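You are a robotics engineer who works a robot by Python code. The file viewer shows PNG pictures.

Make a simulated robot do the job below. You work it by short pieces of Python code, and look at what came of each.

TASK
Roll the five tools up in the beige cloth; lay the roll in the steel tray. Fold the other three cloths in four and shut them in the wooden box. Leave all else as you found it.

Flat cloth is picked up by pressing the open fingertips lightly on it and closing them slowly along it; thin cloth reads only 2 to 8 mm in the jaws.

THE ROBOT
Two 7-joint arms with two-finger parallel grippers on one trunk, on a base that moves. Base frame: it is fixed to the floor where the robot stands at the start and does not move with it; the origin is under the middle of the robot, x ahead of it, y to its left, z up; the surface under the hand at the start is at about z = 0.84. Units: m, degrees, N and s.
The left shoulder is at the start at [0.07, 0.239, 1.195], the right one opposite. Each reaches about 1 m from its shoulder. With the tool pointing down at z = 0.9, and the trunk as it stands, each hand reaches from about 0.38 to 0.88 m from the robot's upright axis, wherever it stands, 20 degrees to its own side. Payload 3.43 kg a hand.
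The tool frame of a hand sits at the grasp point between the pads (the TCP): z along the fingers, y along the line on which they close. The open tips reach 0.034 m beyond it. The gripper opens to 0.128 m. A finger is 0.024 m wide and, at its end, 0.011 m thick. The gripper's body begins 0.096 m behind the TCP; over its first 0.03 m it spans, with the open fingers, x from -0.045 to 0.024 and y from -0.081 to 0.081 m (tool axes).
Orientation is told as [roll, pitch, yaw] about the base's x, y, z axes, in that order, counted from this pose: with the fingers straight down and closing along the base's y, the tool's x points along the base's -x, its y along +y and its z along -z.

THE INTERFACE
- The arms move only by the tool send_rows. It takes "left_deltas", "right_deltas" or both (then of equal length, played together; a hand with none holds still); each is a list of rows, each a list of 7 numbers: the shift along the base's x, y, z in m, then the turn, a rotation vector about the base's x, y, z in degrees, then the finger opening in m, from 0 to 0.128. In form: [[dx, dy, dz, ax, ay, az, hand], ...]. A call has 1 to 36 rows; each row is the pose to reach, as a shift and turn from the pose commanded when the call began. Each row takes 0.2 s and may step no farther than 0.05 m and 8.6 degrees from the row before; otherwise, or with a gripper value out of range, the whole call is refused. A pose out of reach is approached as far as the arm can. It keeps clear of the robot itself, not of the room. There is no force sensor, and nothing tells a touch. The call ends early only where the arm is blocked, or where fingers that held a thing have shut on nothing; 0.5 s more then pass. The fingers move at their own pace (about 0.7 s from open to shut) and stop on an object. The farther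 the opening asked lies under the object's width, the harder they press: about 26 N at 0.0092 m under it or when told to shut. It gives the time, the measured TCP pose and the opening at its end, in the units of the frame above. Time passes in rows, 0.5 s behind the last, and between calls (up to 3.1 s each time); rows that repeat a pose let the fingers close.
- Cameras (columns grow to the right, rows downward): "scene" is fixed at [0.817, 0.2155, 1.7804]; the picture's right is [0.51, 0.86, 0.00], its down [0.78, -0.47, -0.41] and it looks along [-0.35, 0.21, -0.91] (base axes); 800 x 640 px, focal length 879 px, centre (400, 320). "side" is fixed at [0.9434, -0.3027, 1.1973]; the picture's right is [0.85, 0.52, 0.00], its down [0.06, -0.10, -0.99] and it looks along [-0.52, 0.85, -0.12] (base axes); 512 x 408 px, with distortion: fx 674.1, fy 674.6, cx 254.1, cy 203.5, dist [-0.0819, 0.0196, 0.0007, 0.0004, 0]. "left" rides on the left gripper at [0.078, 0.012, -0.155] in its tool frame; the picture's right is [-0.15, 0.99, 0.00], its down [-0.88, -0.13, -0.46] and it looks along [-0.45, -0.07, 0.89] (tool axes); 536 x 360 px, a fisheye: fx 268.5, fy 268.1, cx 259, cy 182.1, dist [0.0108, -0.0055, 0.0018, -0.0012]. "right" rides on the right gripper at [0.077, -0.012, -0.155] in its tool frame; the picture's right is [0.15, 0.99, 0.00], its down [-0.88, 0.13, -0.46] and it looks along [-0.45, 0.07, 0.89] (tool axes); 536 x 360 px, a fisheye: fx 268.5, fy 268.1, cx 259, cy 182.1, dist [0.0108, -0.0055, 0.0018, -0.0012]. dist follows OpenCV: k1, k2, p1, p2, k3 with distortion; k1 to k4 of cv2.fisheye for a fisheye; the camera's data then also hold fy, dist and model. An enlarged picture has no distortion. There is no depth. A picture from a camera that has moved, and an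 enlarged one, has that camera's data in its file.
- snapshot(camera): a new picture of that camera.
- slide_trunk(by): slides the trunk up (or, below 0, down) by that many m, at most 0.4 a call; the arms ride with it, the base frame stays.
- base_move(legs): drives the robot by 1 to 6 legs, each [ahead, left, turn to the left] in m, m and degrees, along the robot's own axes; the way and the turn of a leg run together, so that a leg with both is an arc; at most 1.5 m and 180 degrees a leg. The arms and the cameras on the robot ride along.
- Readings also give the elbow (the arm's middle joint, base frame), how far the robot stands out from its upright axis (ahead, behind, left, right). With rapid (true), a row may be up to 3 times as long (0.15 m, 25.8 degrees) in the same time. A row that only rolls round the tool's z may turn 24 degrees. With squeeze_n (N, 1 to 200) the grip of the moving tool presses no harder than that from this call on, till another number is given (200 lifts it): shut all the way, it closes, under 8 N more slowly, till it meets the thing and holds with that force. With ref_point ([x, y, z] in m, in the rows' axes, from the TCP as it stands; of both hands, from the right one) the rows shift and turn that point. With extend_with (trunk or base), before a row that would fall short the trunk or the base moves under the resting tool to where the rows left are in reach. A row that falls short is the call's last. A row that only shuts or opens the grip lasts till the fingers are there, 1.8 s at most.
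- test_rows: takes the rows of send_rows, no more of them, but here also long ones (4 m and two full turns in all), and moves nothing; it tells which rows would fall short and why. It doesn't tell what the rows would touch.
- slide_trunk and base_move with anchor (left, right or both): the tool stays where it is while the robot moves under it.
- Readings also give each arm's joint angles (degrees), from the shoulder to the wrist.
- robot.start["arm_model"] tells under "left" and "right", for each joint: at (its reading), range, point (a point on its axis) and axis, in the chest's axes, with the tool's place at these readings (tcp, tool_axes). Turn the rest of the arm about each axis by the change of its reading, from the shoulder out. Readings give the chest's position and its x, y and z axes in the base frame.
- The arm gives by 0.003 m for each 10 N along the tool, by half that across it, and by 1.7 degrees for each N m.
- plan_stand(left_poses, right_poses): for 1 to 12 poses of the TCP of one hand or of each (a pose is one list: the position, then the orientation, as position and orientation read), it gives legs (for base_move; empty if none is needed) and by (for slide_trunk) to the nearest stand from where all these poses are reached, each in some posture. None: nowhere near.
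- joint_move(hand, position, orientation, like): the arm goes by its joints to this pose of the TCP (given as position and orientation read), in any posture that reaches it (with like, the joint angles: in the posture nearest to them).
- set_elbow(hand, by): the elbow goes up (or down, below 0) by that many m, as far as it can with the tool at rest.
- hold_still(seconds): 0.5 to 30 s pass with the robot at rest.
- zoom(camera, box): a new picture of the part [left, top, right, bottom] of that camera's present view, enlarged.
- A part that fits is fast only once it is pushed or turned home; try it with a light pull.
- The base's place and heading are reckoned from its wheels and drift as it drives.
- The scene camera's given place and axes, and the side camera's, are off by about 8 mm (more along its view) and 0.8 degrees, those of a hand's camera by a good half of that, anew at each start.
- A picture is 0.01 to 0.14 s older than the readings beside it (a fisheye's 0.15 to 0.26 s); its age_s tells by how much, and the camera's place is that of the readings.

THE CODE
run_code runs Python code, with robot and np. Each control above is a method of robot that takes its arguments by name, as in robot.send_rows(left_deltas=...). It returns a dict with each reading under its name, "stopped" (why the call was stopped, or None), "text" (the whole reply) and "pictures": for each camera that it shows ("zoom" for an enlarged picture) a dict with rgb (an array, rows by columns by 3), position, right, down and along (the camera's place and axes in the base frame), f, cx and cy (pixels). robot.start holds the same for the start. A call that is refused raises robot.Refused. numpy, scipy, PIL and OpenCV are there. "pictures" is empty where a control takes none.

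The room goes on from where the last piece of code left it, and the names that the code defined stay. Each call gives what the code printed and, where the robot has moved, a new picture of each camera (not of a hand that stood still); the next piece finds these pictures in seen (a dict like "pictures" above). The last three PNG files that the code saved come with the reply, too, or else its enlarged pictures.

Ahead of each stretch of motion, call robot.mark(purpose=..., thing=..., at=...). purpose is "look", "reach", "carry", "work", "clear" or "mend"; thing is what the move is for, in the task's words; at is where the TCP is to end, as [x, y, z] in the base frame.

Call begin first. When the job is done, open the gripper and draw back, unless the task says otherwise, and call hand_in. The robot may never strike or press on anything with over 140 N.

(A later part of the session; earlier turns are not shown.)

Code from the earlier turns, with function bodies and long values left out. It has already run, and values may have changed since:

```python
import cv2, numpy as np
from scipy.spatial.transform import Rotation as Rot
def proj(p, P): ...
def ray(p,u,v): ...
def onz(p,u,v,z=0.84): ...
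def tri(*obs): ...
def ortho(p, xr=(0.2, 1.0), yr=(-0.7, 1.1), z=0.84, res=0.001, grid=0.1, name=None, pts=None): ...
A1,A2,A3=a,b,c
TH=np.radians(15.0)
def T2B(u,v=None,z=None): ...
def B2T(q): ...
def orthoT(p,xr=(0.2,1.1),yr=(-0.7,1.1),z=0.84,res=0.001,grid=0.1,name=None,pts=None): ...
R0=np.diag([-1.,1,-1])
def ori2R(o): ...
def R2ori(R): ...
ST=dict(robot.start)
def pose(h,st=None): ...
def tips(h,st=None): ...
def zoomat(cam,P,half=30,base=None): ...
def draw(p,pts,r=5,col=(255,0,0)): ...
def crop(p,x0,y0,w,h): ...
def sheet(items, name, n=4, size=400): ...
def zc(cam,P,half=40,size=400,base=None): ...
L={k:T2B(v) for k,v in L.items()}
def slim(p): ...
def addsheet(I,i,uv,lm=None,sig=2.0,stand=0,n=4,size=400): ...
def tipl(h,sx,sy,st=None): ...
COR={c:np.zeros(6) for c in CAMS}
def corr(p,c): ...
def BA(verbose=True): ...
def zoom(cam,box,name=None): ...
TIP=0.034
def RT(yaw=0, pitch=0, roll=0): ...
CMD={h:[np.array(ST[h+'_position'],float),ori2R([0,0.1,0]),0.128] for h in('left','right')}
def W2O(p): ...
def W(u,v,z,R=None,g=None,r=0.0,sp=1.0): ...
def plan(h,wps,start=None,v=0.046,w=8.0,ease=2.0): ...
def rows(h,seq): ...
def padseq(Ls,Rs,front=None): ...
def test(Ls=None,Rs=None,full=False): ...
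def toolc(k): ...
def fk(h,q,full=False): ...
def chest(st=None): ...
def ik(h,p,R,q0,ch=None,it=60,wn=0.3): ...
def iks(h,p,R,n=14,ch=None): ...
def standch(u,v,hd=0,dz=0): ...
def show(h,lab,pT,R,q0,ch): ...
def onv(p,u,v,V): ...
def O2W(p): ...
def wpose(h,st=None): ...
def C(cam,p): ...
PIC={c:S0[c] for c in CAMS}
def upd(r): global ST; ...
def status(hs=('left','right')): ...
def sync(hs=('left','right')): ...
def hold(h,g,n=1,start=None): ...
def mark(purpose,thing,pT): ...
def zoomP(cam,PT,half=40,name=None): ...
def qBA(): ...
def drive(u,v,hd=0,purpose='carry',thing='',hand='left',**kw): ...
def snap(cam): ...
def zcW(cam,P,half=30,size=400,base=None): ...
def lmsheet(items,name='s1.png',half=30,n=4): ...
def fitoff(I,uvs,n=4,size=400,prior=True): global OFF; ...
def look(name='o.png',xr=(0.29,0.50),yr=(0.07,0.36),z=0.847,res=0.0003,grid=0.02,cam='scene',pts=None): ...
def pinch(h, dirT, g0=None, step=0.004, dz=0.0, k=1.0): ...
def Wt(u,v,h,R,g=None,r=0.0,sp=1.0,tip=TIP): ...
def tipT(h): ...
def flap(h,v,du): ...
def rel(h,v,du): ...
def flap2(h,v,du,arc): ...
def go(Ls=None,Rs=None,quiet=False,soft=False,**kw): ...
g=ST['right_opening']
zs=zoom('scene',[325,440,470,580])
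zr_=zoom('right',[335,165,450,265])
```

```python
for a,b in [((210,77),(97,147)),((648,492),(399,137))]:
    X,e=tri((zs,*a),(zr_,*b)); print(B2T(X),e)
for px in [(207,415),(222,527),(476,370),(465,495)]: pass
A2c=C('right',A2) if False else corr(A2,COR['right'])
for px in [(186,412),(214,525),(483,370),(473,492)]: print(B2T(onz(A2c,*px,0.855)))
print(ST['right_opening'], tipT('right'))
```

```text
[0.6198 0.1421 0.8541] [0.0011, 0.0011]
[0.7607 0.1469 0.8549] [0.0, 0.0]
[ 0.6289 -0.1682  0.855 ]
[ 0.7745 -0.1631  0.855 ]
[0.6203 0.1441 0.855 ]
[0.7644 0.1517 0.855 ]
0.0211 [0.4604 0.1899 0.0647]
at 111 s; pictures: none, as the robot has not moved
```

```python
Y=-88.3
s=plan('right',[Wt(0.60,0.06,0.095,RT(Y,-18),r=0.05),Wt(0.742,-0.009,0.085,RT(Y,-22),r=0.03),Wt(0.740,-0.009,0.05,RT(Y,-22),r=0.012,sp=0.4),Wt(0.722,-0.009,0.036,RT(Y,-20),r=0.01,sp=0.3),Wt(0.700,-0.009,0.028,RT(Y,-15),sp=0.3)],v=0.035,w=6)
r=test(None,s)
if 'every row' in r['text']:
    mark('carry','roll',B2T(s[-1][0])); go(None,s,soft=True)
    z=zoom('scene',[230,440,470,640],'z3'); z=zoom('right',[160,0,350,230],'z1')
```

```text
19 rows: every row is in reach
t 117.8 rows 19
right T [ 0.6918 -0.0094  0.9001] err mm [ 0.6 -0.4 -0.4] deg [-0.1  0.2  0. ] open 0.021 q [ 90  34 -98  76 -99  71 -48] elbow [ 0.35 -0.2   1.18]
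at 118 s; pictures: scene, right, side, z3.png, z1.png
```

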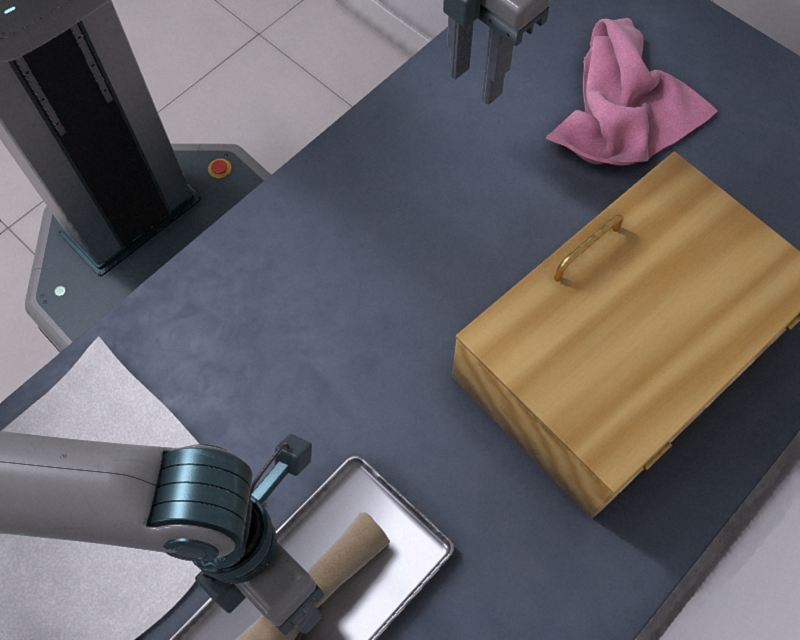

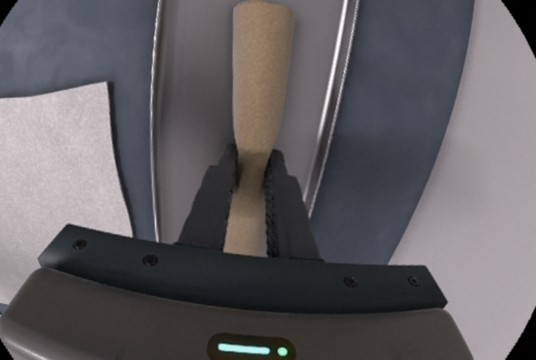

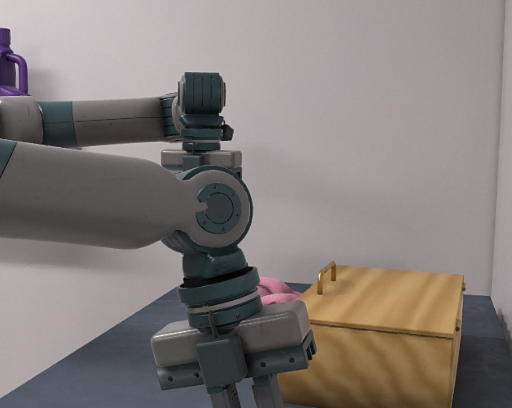

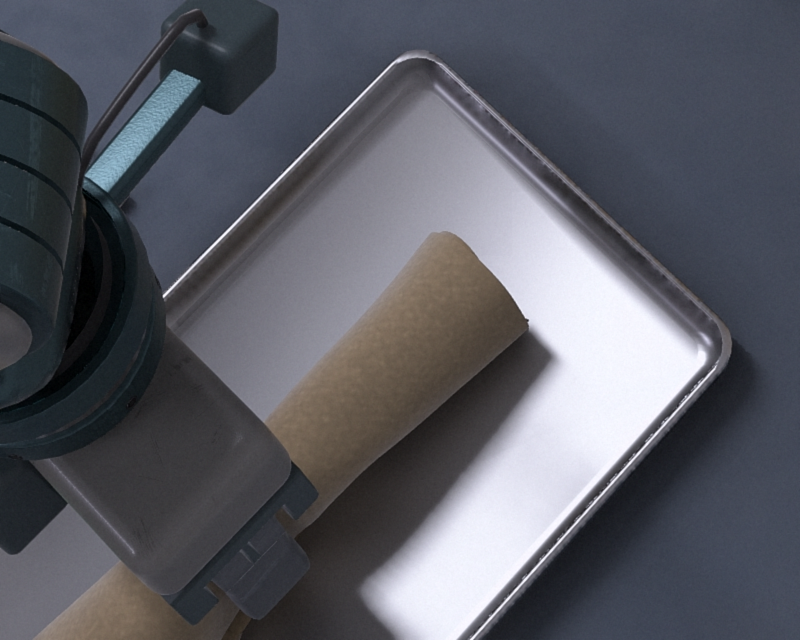

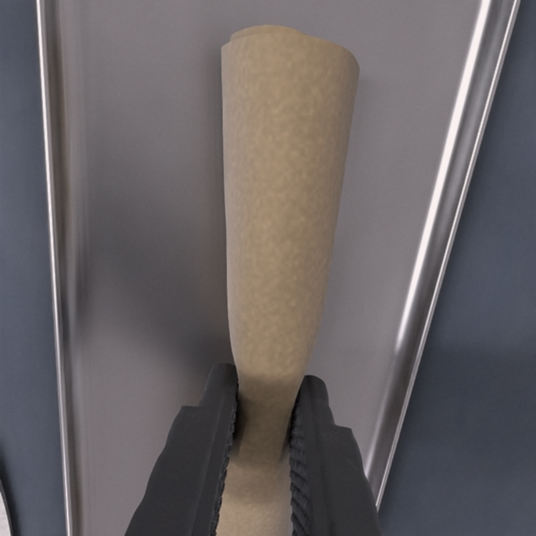

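```python
s=plan('right',[Wt(0.684,-0.009,0.020,RT(Y,-8),r=0.01),Wt(0.674,-0.009,0.014,RT(Y,0))],v=0.008,w=4)
mark('carry','roll',B2T(s[-1][0])); go(None,s,soft=True)
z=zoom('scene',[210,440,450,640],'z3'); z=zoom('right',[160,0,350,230],'z1')
```

```text
t 119.5 rows 6
right T [ 0.6751 -0.009   0.8914] err mm [ 1.1 -0.   3.7] deg [ 0.1 -0.3  0.1] open 0.0208 q [ 88  29 -97  62 -88  82 -58] elbow [ 0.37 -0.17  1.17]
at 120 s; pictures: scene, right, side, z3.png, z1.png
```

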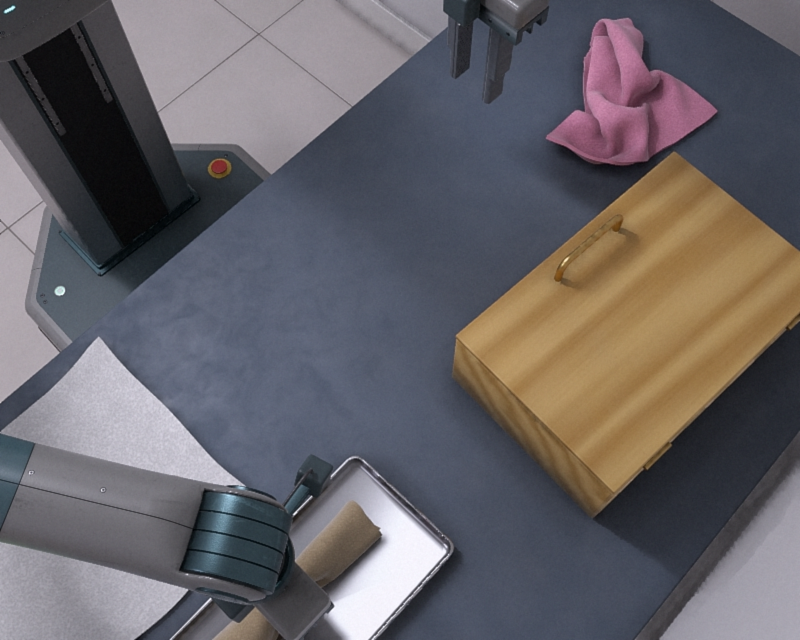

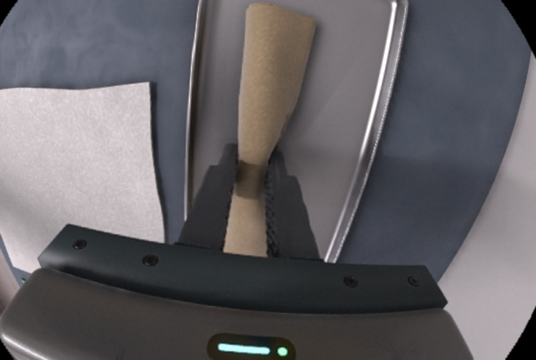

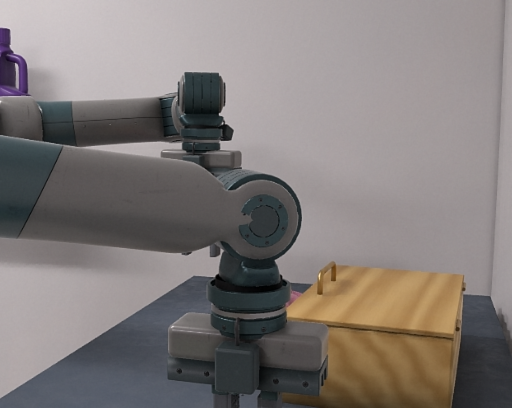

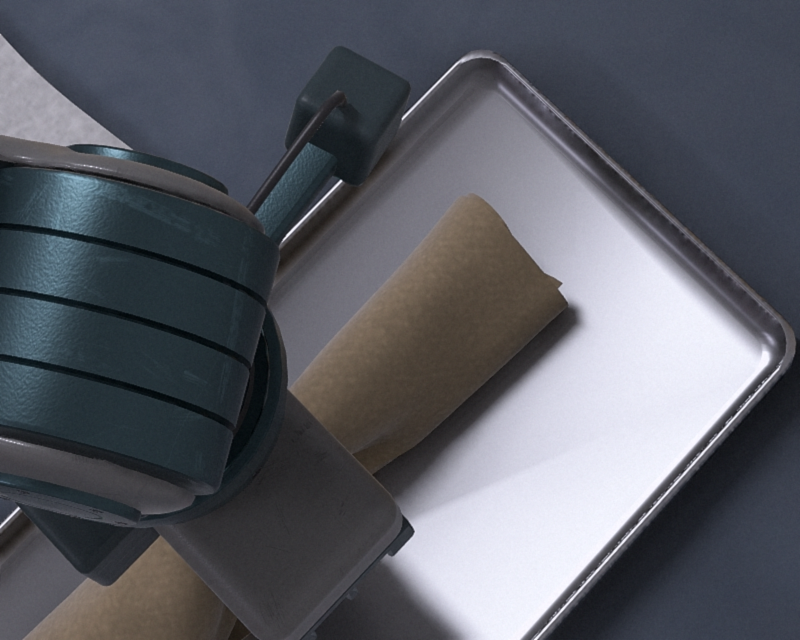

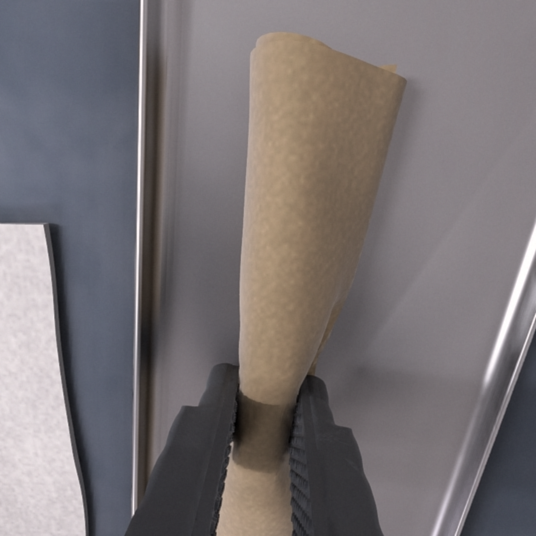

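```python
p,R,g=CMD['right']
s=[(p+[0,0,0.002*min(i+1,2)/2],R,gg) for i,gg in enumerate([0.028,0.036,0.044,0.052])]
s+=plan('right',[Wt(0.674,-0.009,0.07,RT(Y,-3),0.052,r=0.03,sp=0.6),Wt(0.62,0.07,0.13,RT(Y,-15),0.03)],start=s[-1],v=0.035)
mark('clear','roll',B2T(s[-1][0])); go(None,s,soft=True,squeeze_n=200)
look('o1.png',xr=(0.60,0.80),yr=(-0.19,0.17),z=0.855,res=0.0004,cam='right')
z=zoom('scene',[210,440,450,640],'z3')
```

```text
t 123.6 rows 12
right T [0.6113 0.0696 1.0026] err mm [ 0.1 -0.4  0.1] deg [ 0.1 -0.2 -0.1] open 0.0317 q [ 99  35 -97  95 -96  80 -30] elbow [ 0.35 -0.21  1.24]
at 124 s; pictures: scene, right, side, o1.png, z3.png
```

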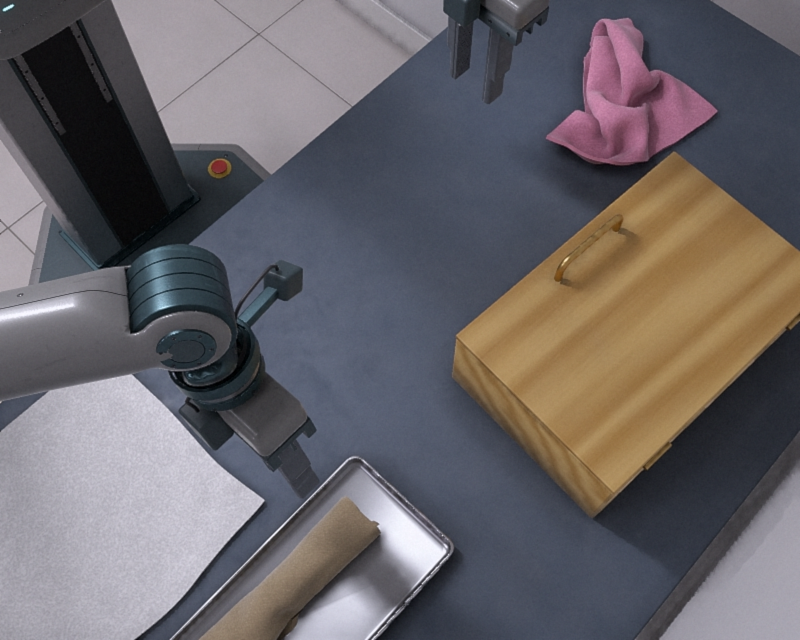

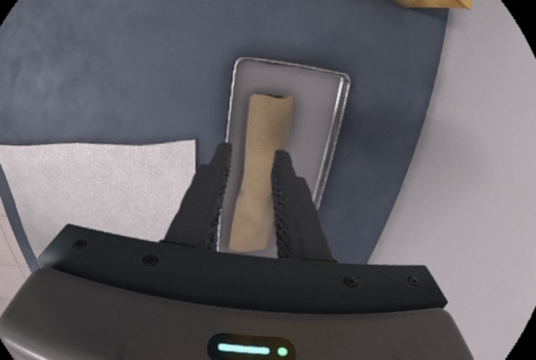

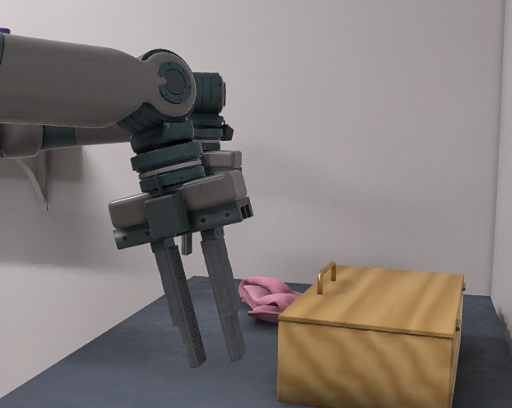

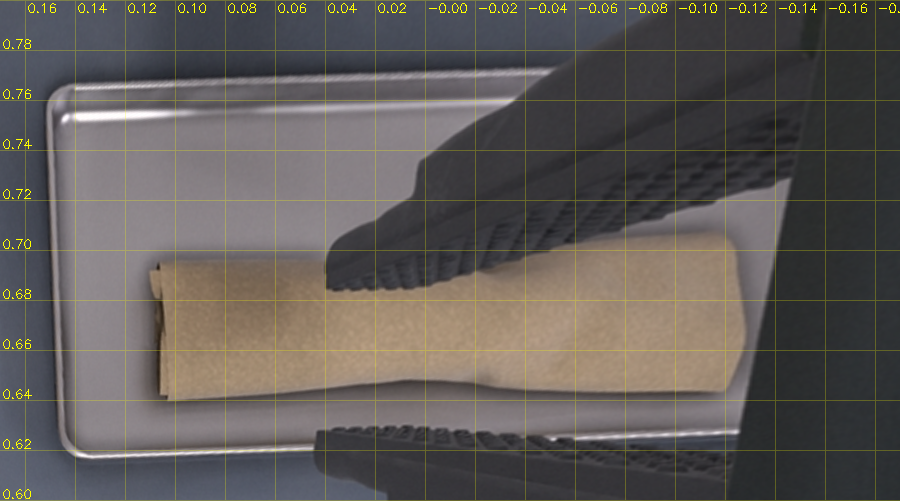

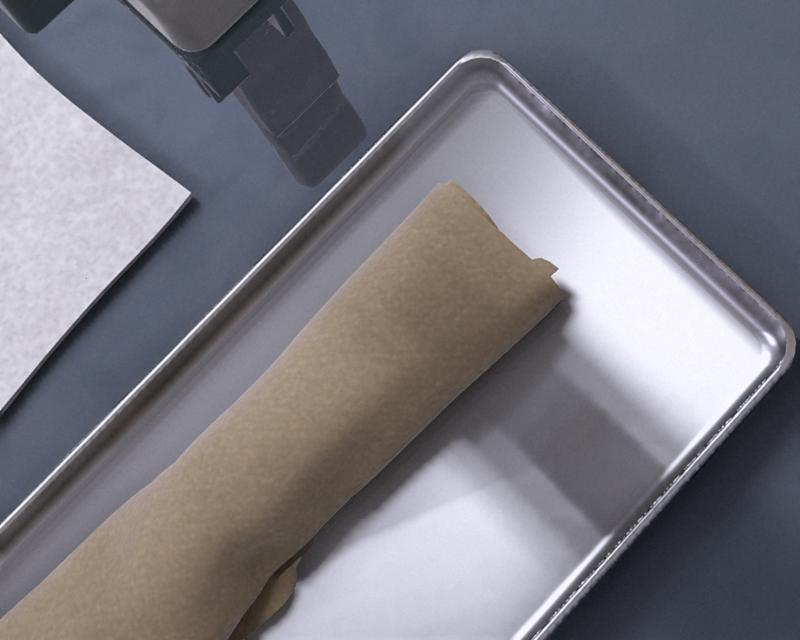

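```python
z=zoom('right',[240,75,305,125],'z1')
L['KN']=T2B([0.85,0.33,0.949])
I9=[('side KN',zc('side',L['KN'],half=35)),('scene KN',zc('scene',L['KN'],half=45)),('side bar',zc('side',T2B([0.657,0.42,0.99]),half=35)),('scene bar',zc('scene',T2B([0.657,0.42,0.99]),half=45))]
sheet(I9,'s1.png')
```

```text
at 124 s; pictures: z1.png, s1.png
```

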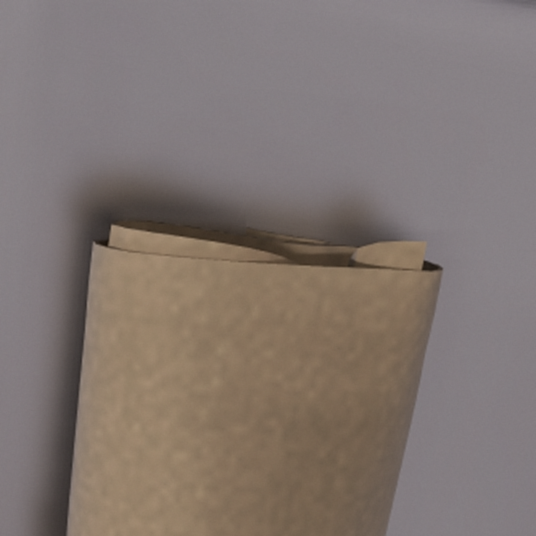

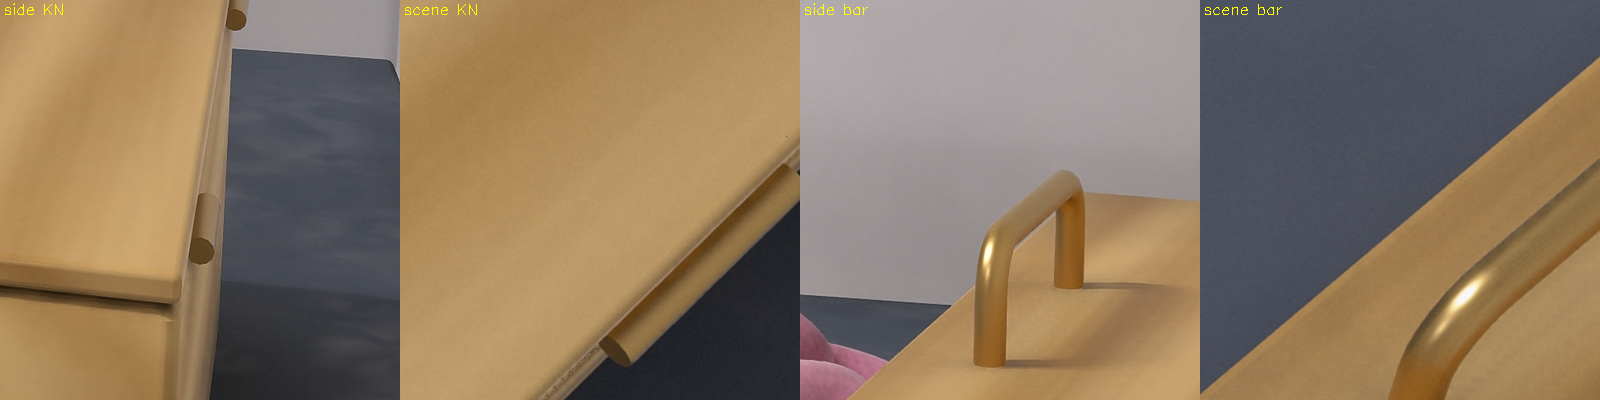

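```python
X,e=tri((C('side',I9[0][1]),202,250),(C('scene',I9[1][1]),216,353)); KN=B2T(X); print('knuckle',KN,e)
for k in ('XFR','XFL','XBR','XBL','HR','HL'): print(k,B2T(L[k]))
BY=np.degrees(np.arctan2(*(B2T(L['XBL'])-B2T(L['XBR'])+B2T(L['XFL'])-B2T(L['XFR']))[:2]))*-1; print('box yaw',BY)
eu=np.array([np.cos(np.radians(BY)),np.sin(np.radians(BY)),0]); ev=np.array([-eu[1],eu[0],0]); ez=np.array([0,0,1.])
HC=(B2T(L['HR'])+B2T(L['HL']))/2
o,d=ray(C('side',I9[2][1]),230,211); o=B2T(o); d=B2T(d); bar=o+d*((HC-o)@eu)/(d@eu); print('bar',bar)
H0=KN+ev*((HC-KN)@ev); print('hinge at the middle',H0,'bar rel',(HC-H0)@eu,bar[2]-H0[2],'front edge',(B2T(L['XFR'])-H0)@eu,'top',HC[2]-H0[2],'ends',(B2T(L['XFR'])-H0)@ev,(B2T(L['XFL'])-H0)@ev)
def lidpt(th,a,b,s=0):
    # a: distance from the hinge toward the front, b: height above the hinge plane, s: along the hinge
    t=np.radians(th); return H0+ev*s+a*(-eu*np.cos(t)+ez*np.sin(t))+b*(eu*np.sin(t)+ez*np.cos(t))
def RB(psi,pitch,yaw=0,roll=0):
    return Rot.from_euler('z',TH+np.radians(BY+yaw)).as_matrix()@Rot.from_euler('x',roll,degrees=True).as_matrix()@Rot.from_euler('y',pitch,degrees=True).as_matrix()@Rot.from_euler('z',psi,degrees=True).as_matrix()@R0
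BA_,BB_=-(HC-H0)@eu,bar[2]-H0[2]
def Wp(pT,R,g=None,off=TIP,r=0.0,sp=1.0): return dict(p=T2B(pT)-off*R[:,2],R=R,g=g,r=r,sp=sp)
```

```text
knuckle [0.8482 0.3174 0.9508] [0.0003, 0.0003]
XFR [0.6252 0.2877 0.9571]
XFL [0.6417 0.6255 0.9573]
XBR [0.8427 0.2758 0.9577]
XBL [0.86   0.614  0.9571]
HR [0.6554 0.4106 0.9572]
HL [0.6597 0.5003 0.9574]
box yaw -2.869872555601064
bar [0.6573 0.4513 0.9879]
hinge at the middle [0.8546 0.4456 0.9508] bar rel -0.19729578709091716 0.03704077786356341 front edge -0.2212124325429425 top 0.006491894021314448 ends -0.1691458156049006 0.16910209612591132
at 124 s; pictures: none, as the robot has not moved
```

```python
SG=0.012; OFFB=TIP-0.014
Rl=RB(-90,-45); b0=lidpt(0,BA_,BB_,SG); ax=B2T(Rl[:,2])
sL=plan('left',[Wp(b0-ax*0.06,Rl,0.030,OFFB,r=0.04),Wp(b0,Rl,0.030,OFFB,sp=0.45)])
Rr=RB(-90,-70,25)
def pushpt(th,a,s,R,gap=0.0,g=0.0):
    t=np.radians(th); n=eu*np.sin(t)+ez*np.cos(t); RTt=np.array([B2T(R[:,i]) for i in range(3)]).T
    sup=max((RTt@np.array([sx*0.012,sy*(0.011+g/2),0]))@n for sx in(-1,1) for sy in(-1,1))
    return lidpt(th,a,-0.0015-sup-gap,s)
sR=plan('right',[Wp([0.60,0.19,1.07],Rr,0.0)])
r=test(sL,sR)
# dry run of what follows
sL2=plan('left',[Wp(lidpt(t,BA_,BB_,SG),RB(-90,-45+10*t/56),0.0,OFFB,r=0.01) for t in range(8,57,8)],start=sL[-1],v=0.02)
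sR2=plan('right',[Wp(pushpt(56,0.16,-0.125,Rr,0.035),Rr,r=0.02),Wp(pushpt(56,0.16,-0.125,Rr,0.001),Rr,sp=0.4)],start=sR[-1],v=0.03)
sR3=plan('right',[Wp(pushpt(t,0.16,-0.125,Rr),Rr,r=0.01) for t in range(61,98,6)],start=sR2[-1],v=0.015)
sL3=plan('left',[Wp(lidpt(56,BA_,BB_,SG)-B2T(RB(-90,-35)[:,2])*0.07,RB(-90,-35),0.022,OFFB,r=0.03),Wp([0.60,0.60,1.17],RB(-90,-20),0.03)],start=sL2[-1])
a,b=padseq(sL,sR)
test(a+sL2+[sL2[-1]]*len(sR2)+sL3+[sL3[-1]]*len(sR3),b+[b[-1]]*len(sL2)+sR2+[sR2[-1]]*len(sL3)+sR3)
if 'every row' in r['text']:
    mark('reach','wooden box',B2T(sL[-1][0])); go(sL,sR)
    z=zoom('side',[260,215,380,315],'z1')
```

```text
11 rows: every row is in reach
53 rows: every row is in reach
t 126.3 rows 11
left T [0.6438 0.4675 1.0025] err mm [-0.2 -0.6  0.5] deg [ 0.  -0.   0.3] open 0.0298 q [ 87  45 -89 112  45 -71 -19] elbow [0.31 0.77 1.18]
right T [0.5702 0.1775 1.0815] err mm [-0.2 -0.5 -0.1] deg [0.1 0.  0.1] open 0.0 q [  90   40  -95  130 -163   68   -4] elbow [ 0.33 -0.24  1.19]
at 126 s; pictures: scene, right, left, side, z1.png
```

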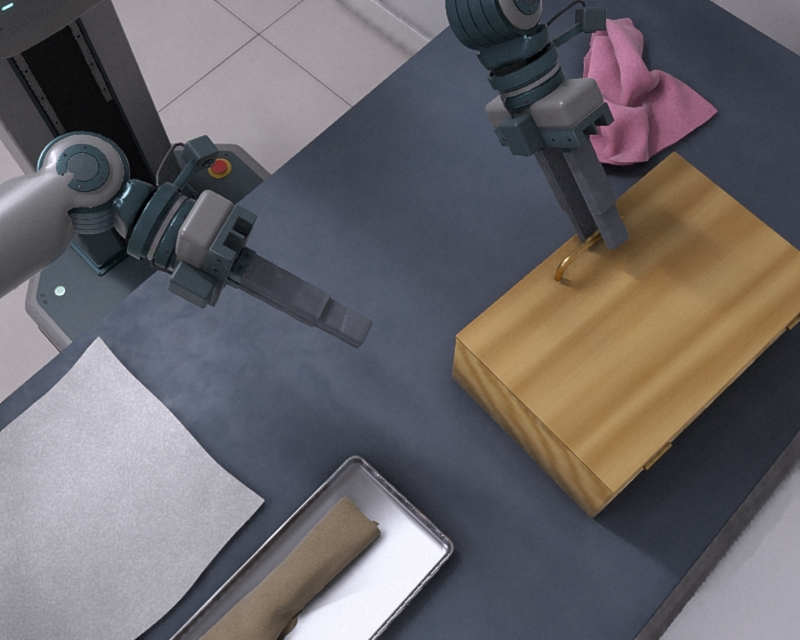

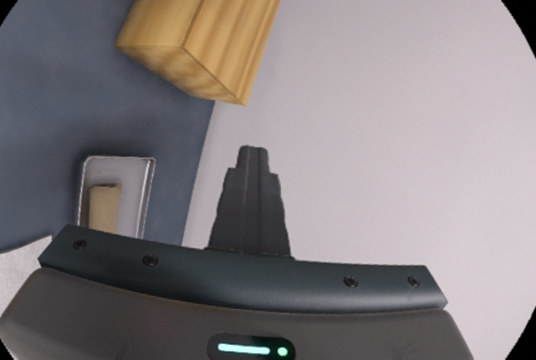

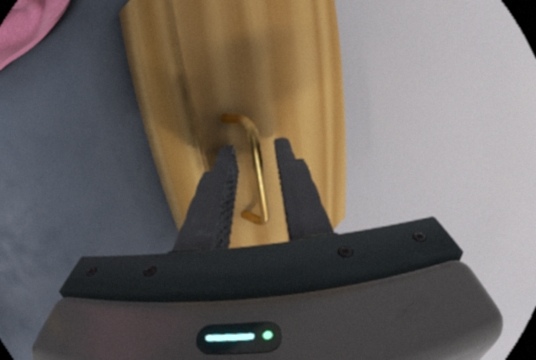

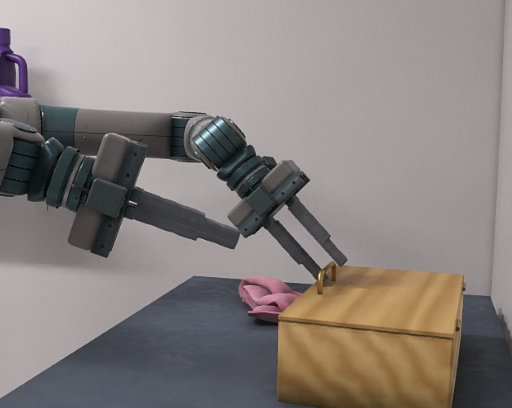

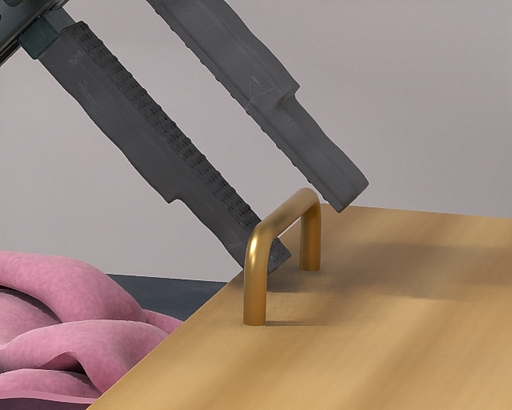

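```python
mark('work','wooden box',B2T(sL2[-1][0]))
go(hold('left',0.002),squeeze_n=15); assert 0.004<ST['left_opening']<0.011
sL2=plan('left',[Wp(lidpt(t,BA_,BB_,SG),RB(-90,-45+10*t/56),0.002,OFFB,r=0.01) for t in range(4,57,4)],v=0.022)
sR2=plan('right',[Wp(pushpt(56,0.16,-0.125,Rr,0.03),Rr,r=0.02),Wp(pushpt(56,0.16,-0.125,Rr,0.002),Rr,sp=0.4)],v=0.03)
print(len(sL2),len(sR2))
sR2=[tuple(CMD['right'])]*(len(sL2)-3)+sR2
go(sL2,sR2)
z=zoom('side',[300,120,470,300],'z1')
```

```text
t 127.7 rows 1
left T [0.6442 0.4673 1.0023] err mm [ 0.2 -0.8  0.3] deg [ 0.4 -0.  -0. ] open 0.0078 q [ 87  45 -89 112  45 -71 -19] elbow [0.31 0.77 1.18]
12 11
t 132.2 rows 20
left T [0.7644 0.4614 1.151 ] err mm [ 0.2 -0.7 -0.5] deg [ 0.3 -0.2 -0.3] open 0.0078 q [100  29 -83  72  72 -77 -50] elbow [0.36 0.67 1.26]
right T [0.716  0.3137 1.086 ] err mm [ 0.1 -0.2  0. ] deg [0.1 0.1 0.1] open 0.0 q [  91   18  -94   95 -158   56   -9] elbow [ 0.4  -0.09  1.19]
at 132 s; pictures: scene, right, left, side, z1.png
```

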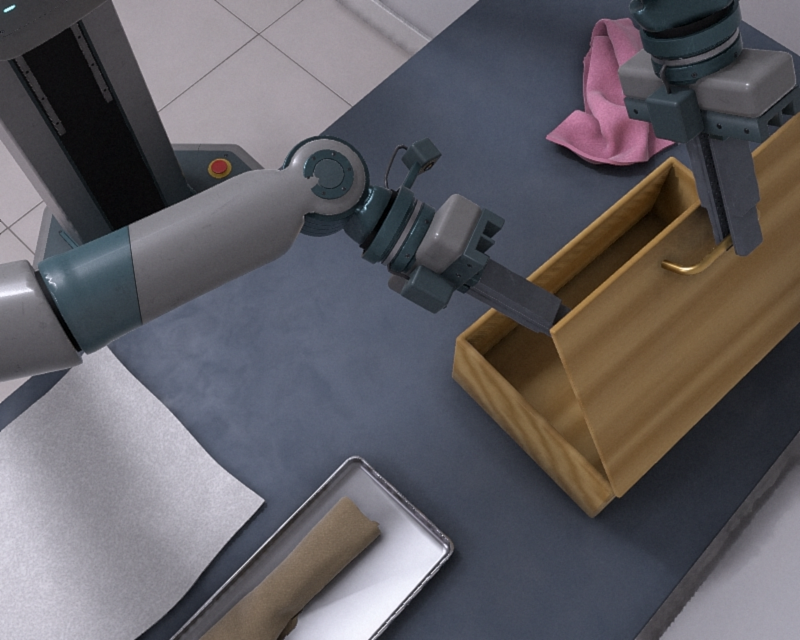

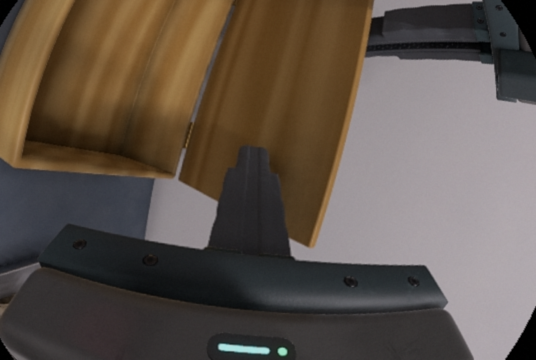

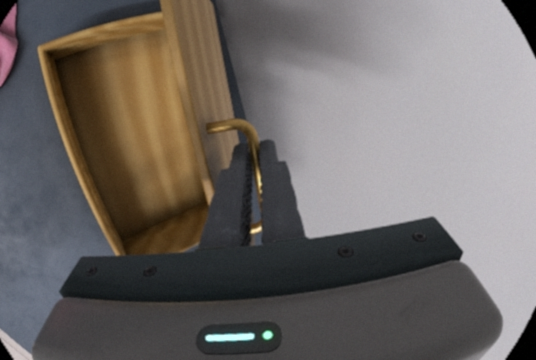

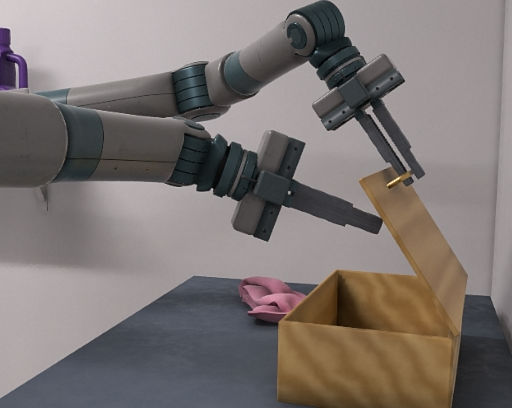

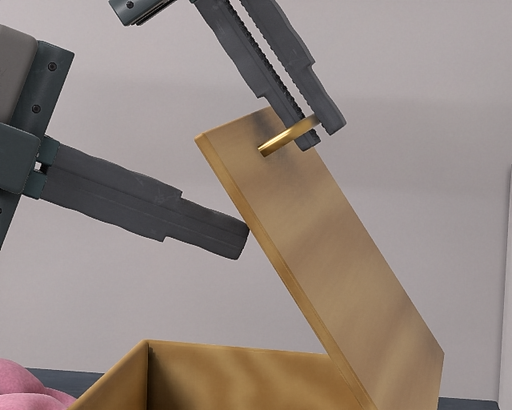

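```python
Rl=RB(-90,-35); b1=lidpt(56,BA_,BB_,SG); ax=B2T(Rl[:,2])
sL=hold('left',0.022); sL+=plan('left',[Wp(b1-ax*0.07,Rl,0.022,OFFB,r=0.04,sp=0.7),W(0.62,0.56,1.17,RB(-90,-22),0.03,r=0.08),W(0.455,0.537,1.02,RT(-87),0.045)],start=sL[-1])
sR=plan('right',[Wp(pushpt(t,0.16,-0.125,Rr),Rr,r=0.01) for t in (60,66,72,78,84,90)]+[Wp(pushpt(97,0.16,-0.125,Rr),Rr,sp=0.5)],v=0.016)
sR=[tuple(CMD['right'])]*6+sR
r=test(sL,sR)
if 'every row' in r['text']:
    mark('work','wooden box',B2T(sR[-1][0])); go(sL,sR,squeeze_n=200)
```

```text
17 rows: every row is in reach
t 136.6 rows 17
left T [0.4546 0.5367 1.0199] err mm [-0.4 -0.3 -0.1] deg [ 0.  -0.1 -0.2] open 0.0448 q [ 95  54 -86 115  96 -96 -26] elbow [0.26 0.81 1.22]
right T [0.83   0.3083 1.122 ] err mm [ 0.4  0.1 -0.3] deg [0.1 0.1 0.1] open 0.0 q [  94   11  -96   68 -145   38  -22] elbow [ 0.41 -0.04  1.22]
at 137 s; pictures: scene, right, left, side
```

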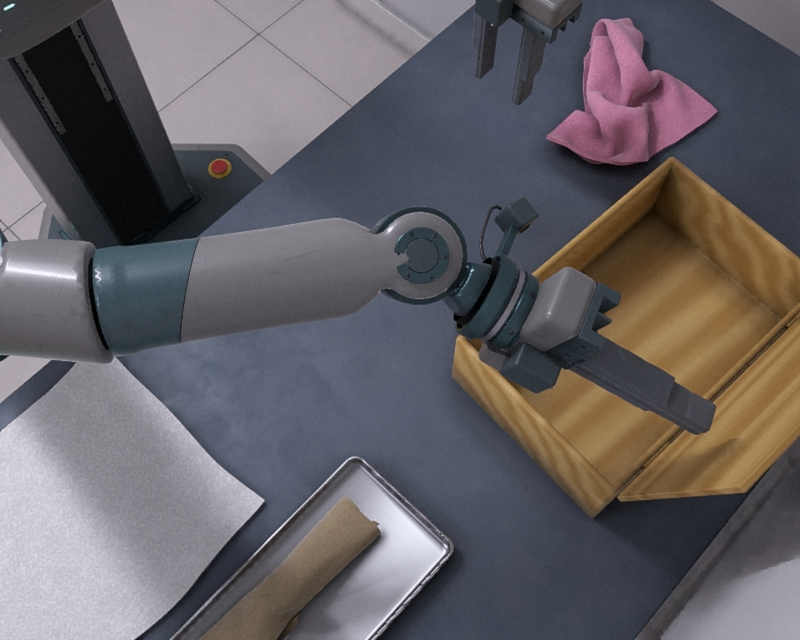

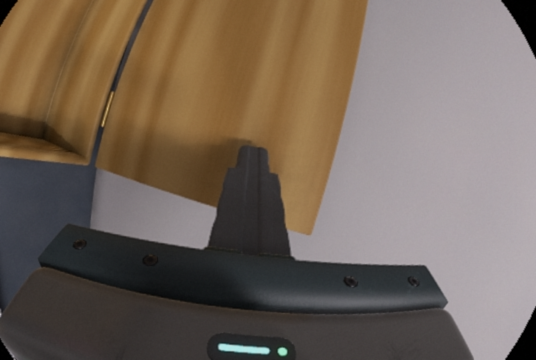

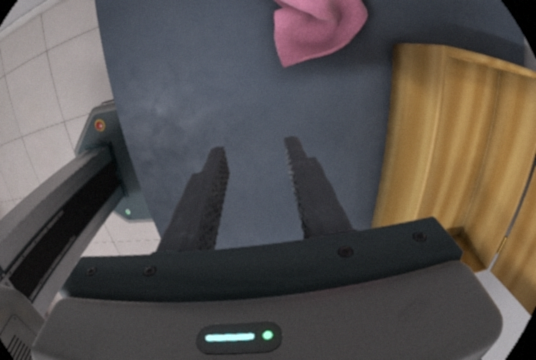

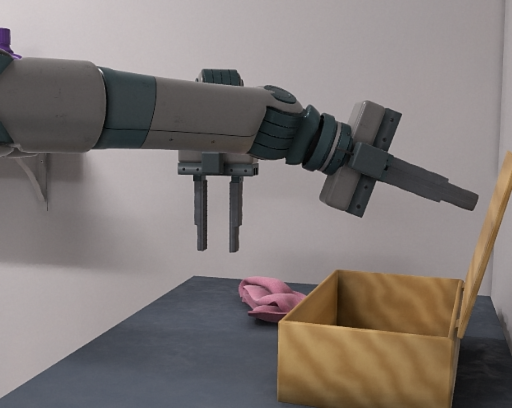

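```python
s=plan('right',[W(0.70,0.27,1.12,RB(-90,-55,18),0.02,r=0.08),W(0.465,0.285,1.02,RT(-87),0.045)])
r=test(None,s)
mark('clear','wooden box',B2T(s[-1][0])); go(None,s)
LIDP=zoom('side',[420,130,512,350]); LIDS=zoom('scene',[600,380,800,540])
sheet([('side',LIDP),('scene',crop(LIDS,100,100,700,500))],'s1.png',n=2,size=700)
r=drive(-0.09,-0.267,0,'reach','white cloth','left')
```

```text
12 rows: every row is in reach
t 139.6 rows 12
right T [0.4648 0.2845 1.0203] err mm [-0.2 -0.5  0.3] deg [-0.1 -0.1  0.1] open 0.0445 q [ 99  12 -92  98 -81  89  -7] elbow [ 0.4  -0.05  1.26]
leg [-0.001 -0.518 -0.087] None now [-0.0957 -0.2642  0.    ] 14.1 t 143.1
left T [0.4532 0.0129 1.0201] err mm [-0.3  0.3  0.1] deg [ 0.  -0.1 -0.1] open 0.0448 q [ 95  54 -86 115  96 -96 -26] elbow [0.26 0.29 1.22]
right T [ 0.4596 -0.2393  1.0201] err mm [0.5 0.3 0.1] deg [-0.   0.   0.3] open 0.0445 q [ 99  12 -92  98 -81  89  -7] elbow [ 0.39 -0.57  1.26]
at 143 s; pictures: scene, right, left, side, s1.png
```

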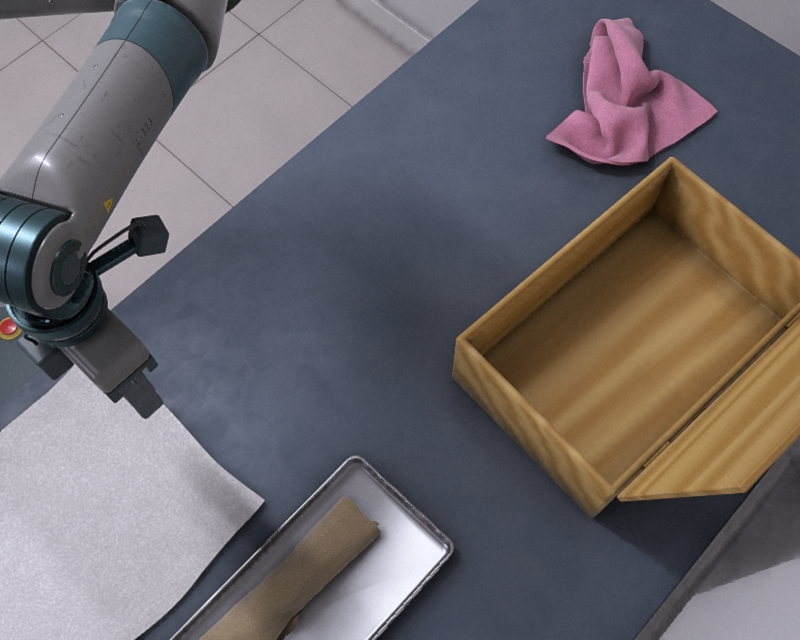

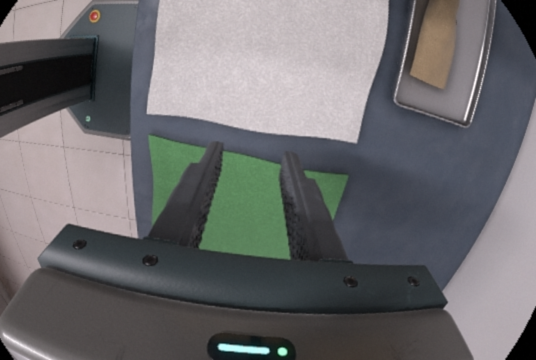

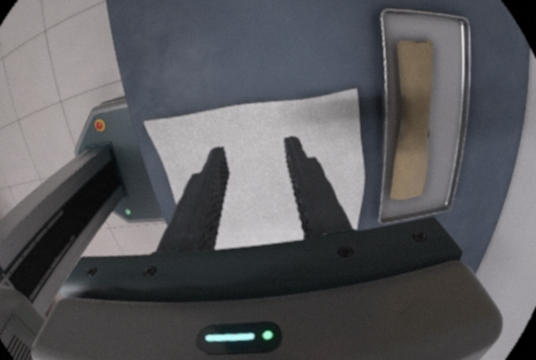

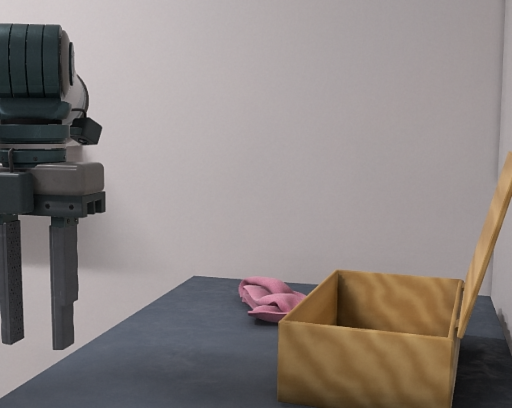

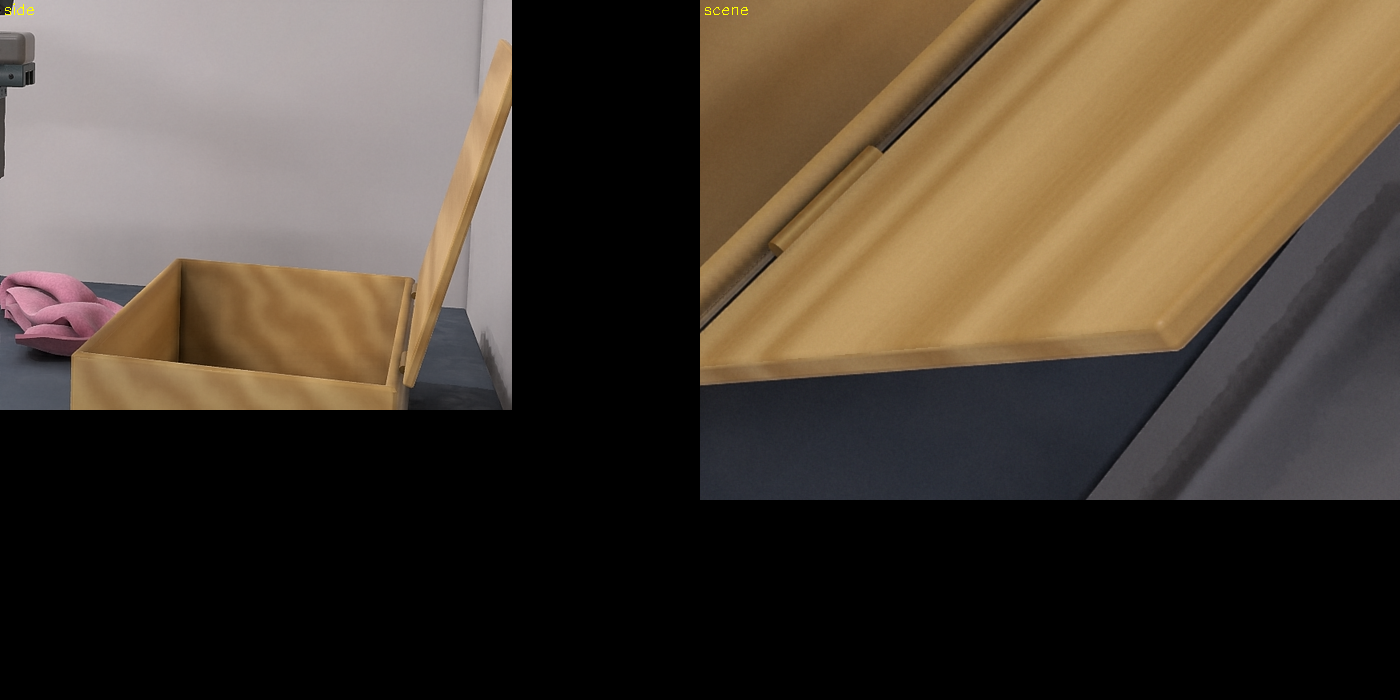

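```python
uv=np.array([1163-700+100,323+100])
best=min(np.arange(90,120,0.25),key=lambda t:np.linalg.norm(proj(LIDS,T2B(lidpt(t,0.2205,-0.0012,-0.1685)))-uv)); print('lid angle',best,proj(LIDS,T2B(lidpt(best,0.2205,-0.0012,-0.1685))),uv); LID0=best
I10=lmsheet([('right','WNR'),('right','WFR'),('right','GNL'),('right','GFL'),('left','WNL'),('left','WFL')],n=3)
```

```text
lid angle 105.75 [568.0688 421.7252] [563 423]
at 143 s; pictures: s1.png
```

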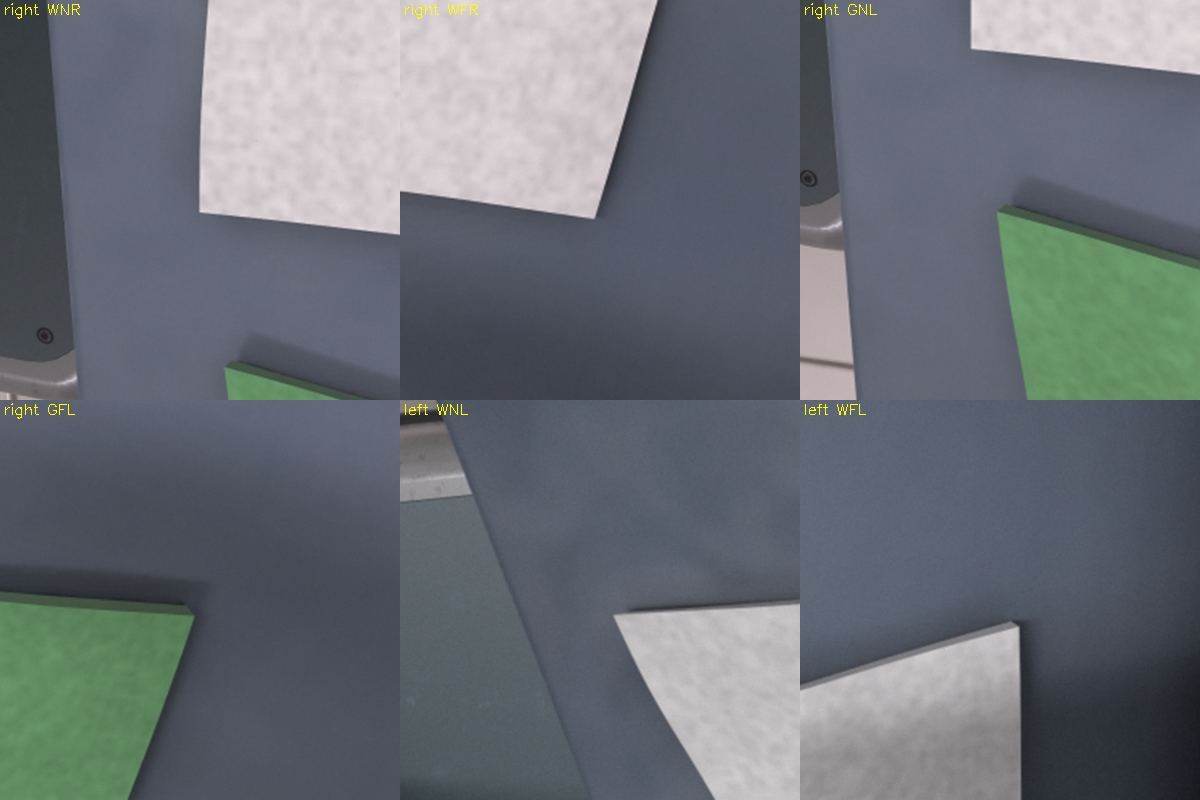

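```python
fitoff(I10,[(200,212),(595,218),(998,212),(194,615),(613,615),(1019,627)],n=3)
for k in ('WNL','WFL','WNR','WFR','GNL','GFL'): print(k,B2T(L[k]))
status()
pr=zoom('right',[130,0,410,160]); pl_=zoom('left',[130,70,380,250])
orthoT([C('left',PIC['left']),pl_,pr],xr=(0.28,0.63),yr=(-0.30,0.07),z=0.8445,res=0.0005,grid=0.05,name='o1.png')
```

```text
OFF [ 2.1 -0.1] -0.36 res [-0.3 -0.1 -0.3  0.7 -0.4 -0.1 -0.4  0.9 -0.3 -1.   1.6 -0.5 -0.2]
WNL [0.3013 0.0309 0.8441]
WFL [0.5836 0.0423 0.8429]
WNR [ 0.3185 -0.2501  0.8469]
WFR [ 0.601  -0.2394  0.8421]
GNL [ 0.3237 -0.278   0.8482]
GFL [ 0.6057 -0.2881  0.8411]
left T [0.4513 0.0159 1.0201] err mm [-0.3  0.3  0.1] deg [ 0.  -0.1 -0.1] open 0.0448 q [ 95  54 -86 115  96 -96 -26] elbow [0.26 0.3  1.22]
right T [ 0.4594 -0.2363  1.0201] err mm [0.5 0.3 0.1] deg [-0.   0.   0.3] open 0.0445 q [ 99  12 -92  98 -81  89  -7] elbow [ 0.39 -0.57  1.26]
at 143 s; pictures: o1.png
```

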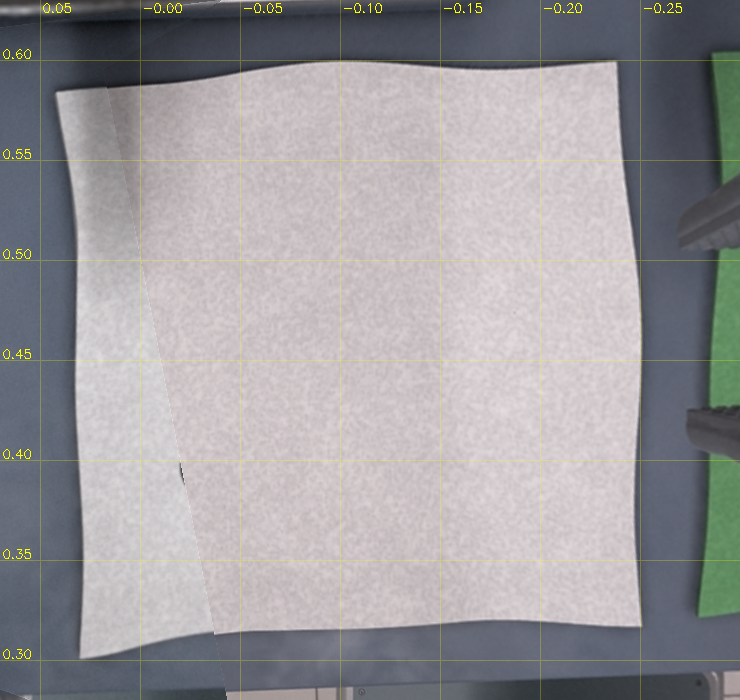

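```python
YW=-86.8; G0=0.05
pL=(0.447,-0.010); pR=(0.4575,-0.200)
sL=plan('left',[Wt(*pL,0.035,RT(YW),G0,r=0.025),Wt(*pL,0.0022,RT(YW),G0,sp=0.35)])
sR=plan('right',[Wt(*pR,0.035,RT(YW),G0,r=0.025),Wt(*pR,0.0022,RT(YW),G0,sp=0.35)])
r=test(sL,sR)
mark('reach','white cloth',B2T(sR[-1][0])); go(sL,sR); print(tipT('left'),tipT('right'))
```

```text
7 rows: every row is in reach
t 144.8 rows 7
left T [ 0.4463 -0.0089  0.8781] err mm [-0.7  1.1  2.2] deg [ 0.  -0.1 -0.3] open 0.0486 q [ 81  51 -91 116  81 -85 -22] elbow [0.27 0.28 1.15]
right T [ 0.4578 -0.1995  0.8781] err mm [0.3 0.5 2.2] deg [0.1 0.  0.3] open 0.0506 q [ 88   7 -99  94 -93  81  -7] elbow [ 0.4  -0.53  1.17]
[ 0.4464 -0.0089  0.0044] [ 0.4578 -0.1994  0.0044]
at 145 s; pictures: scene, right, left, side
```

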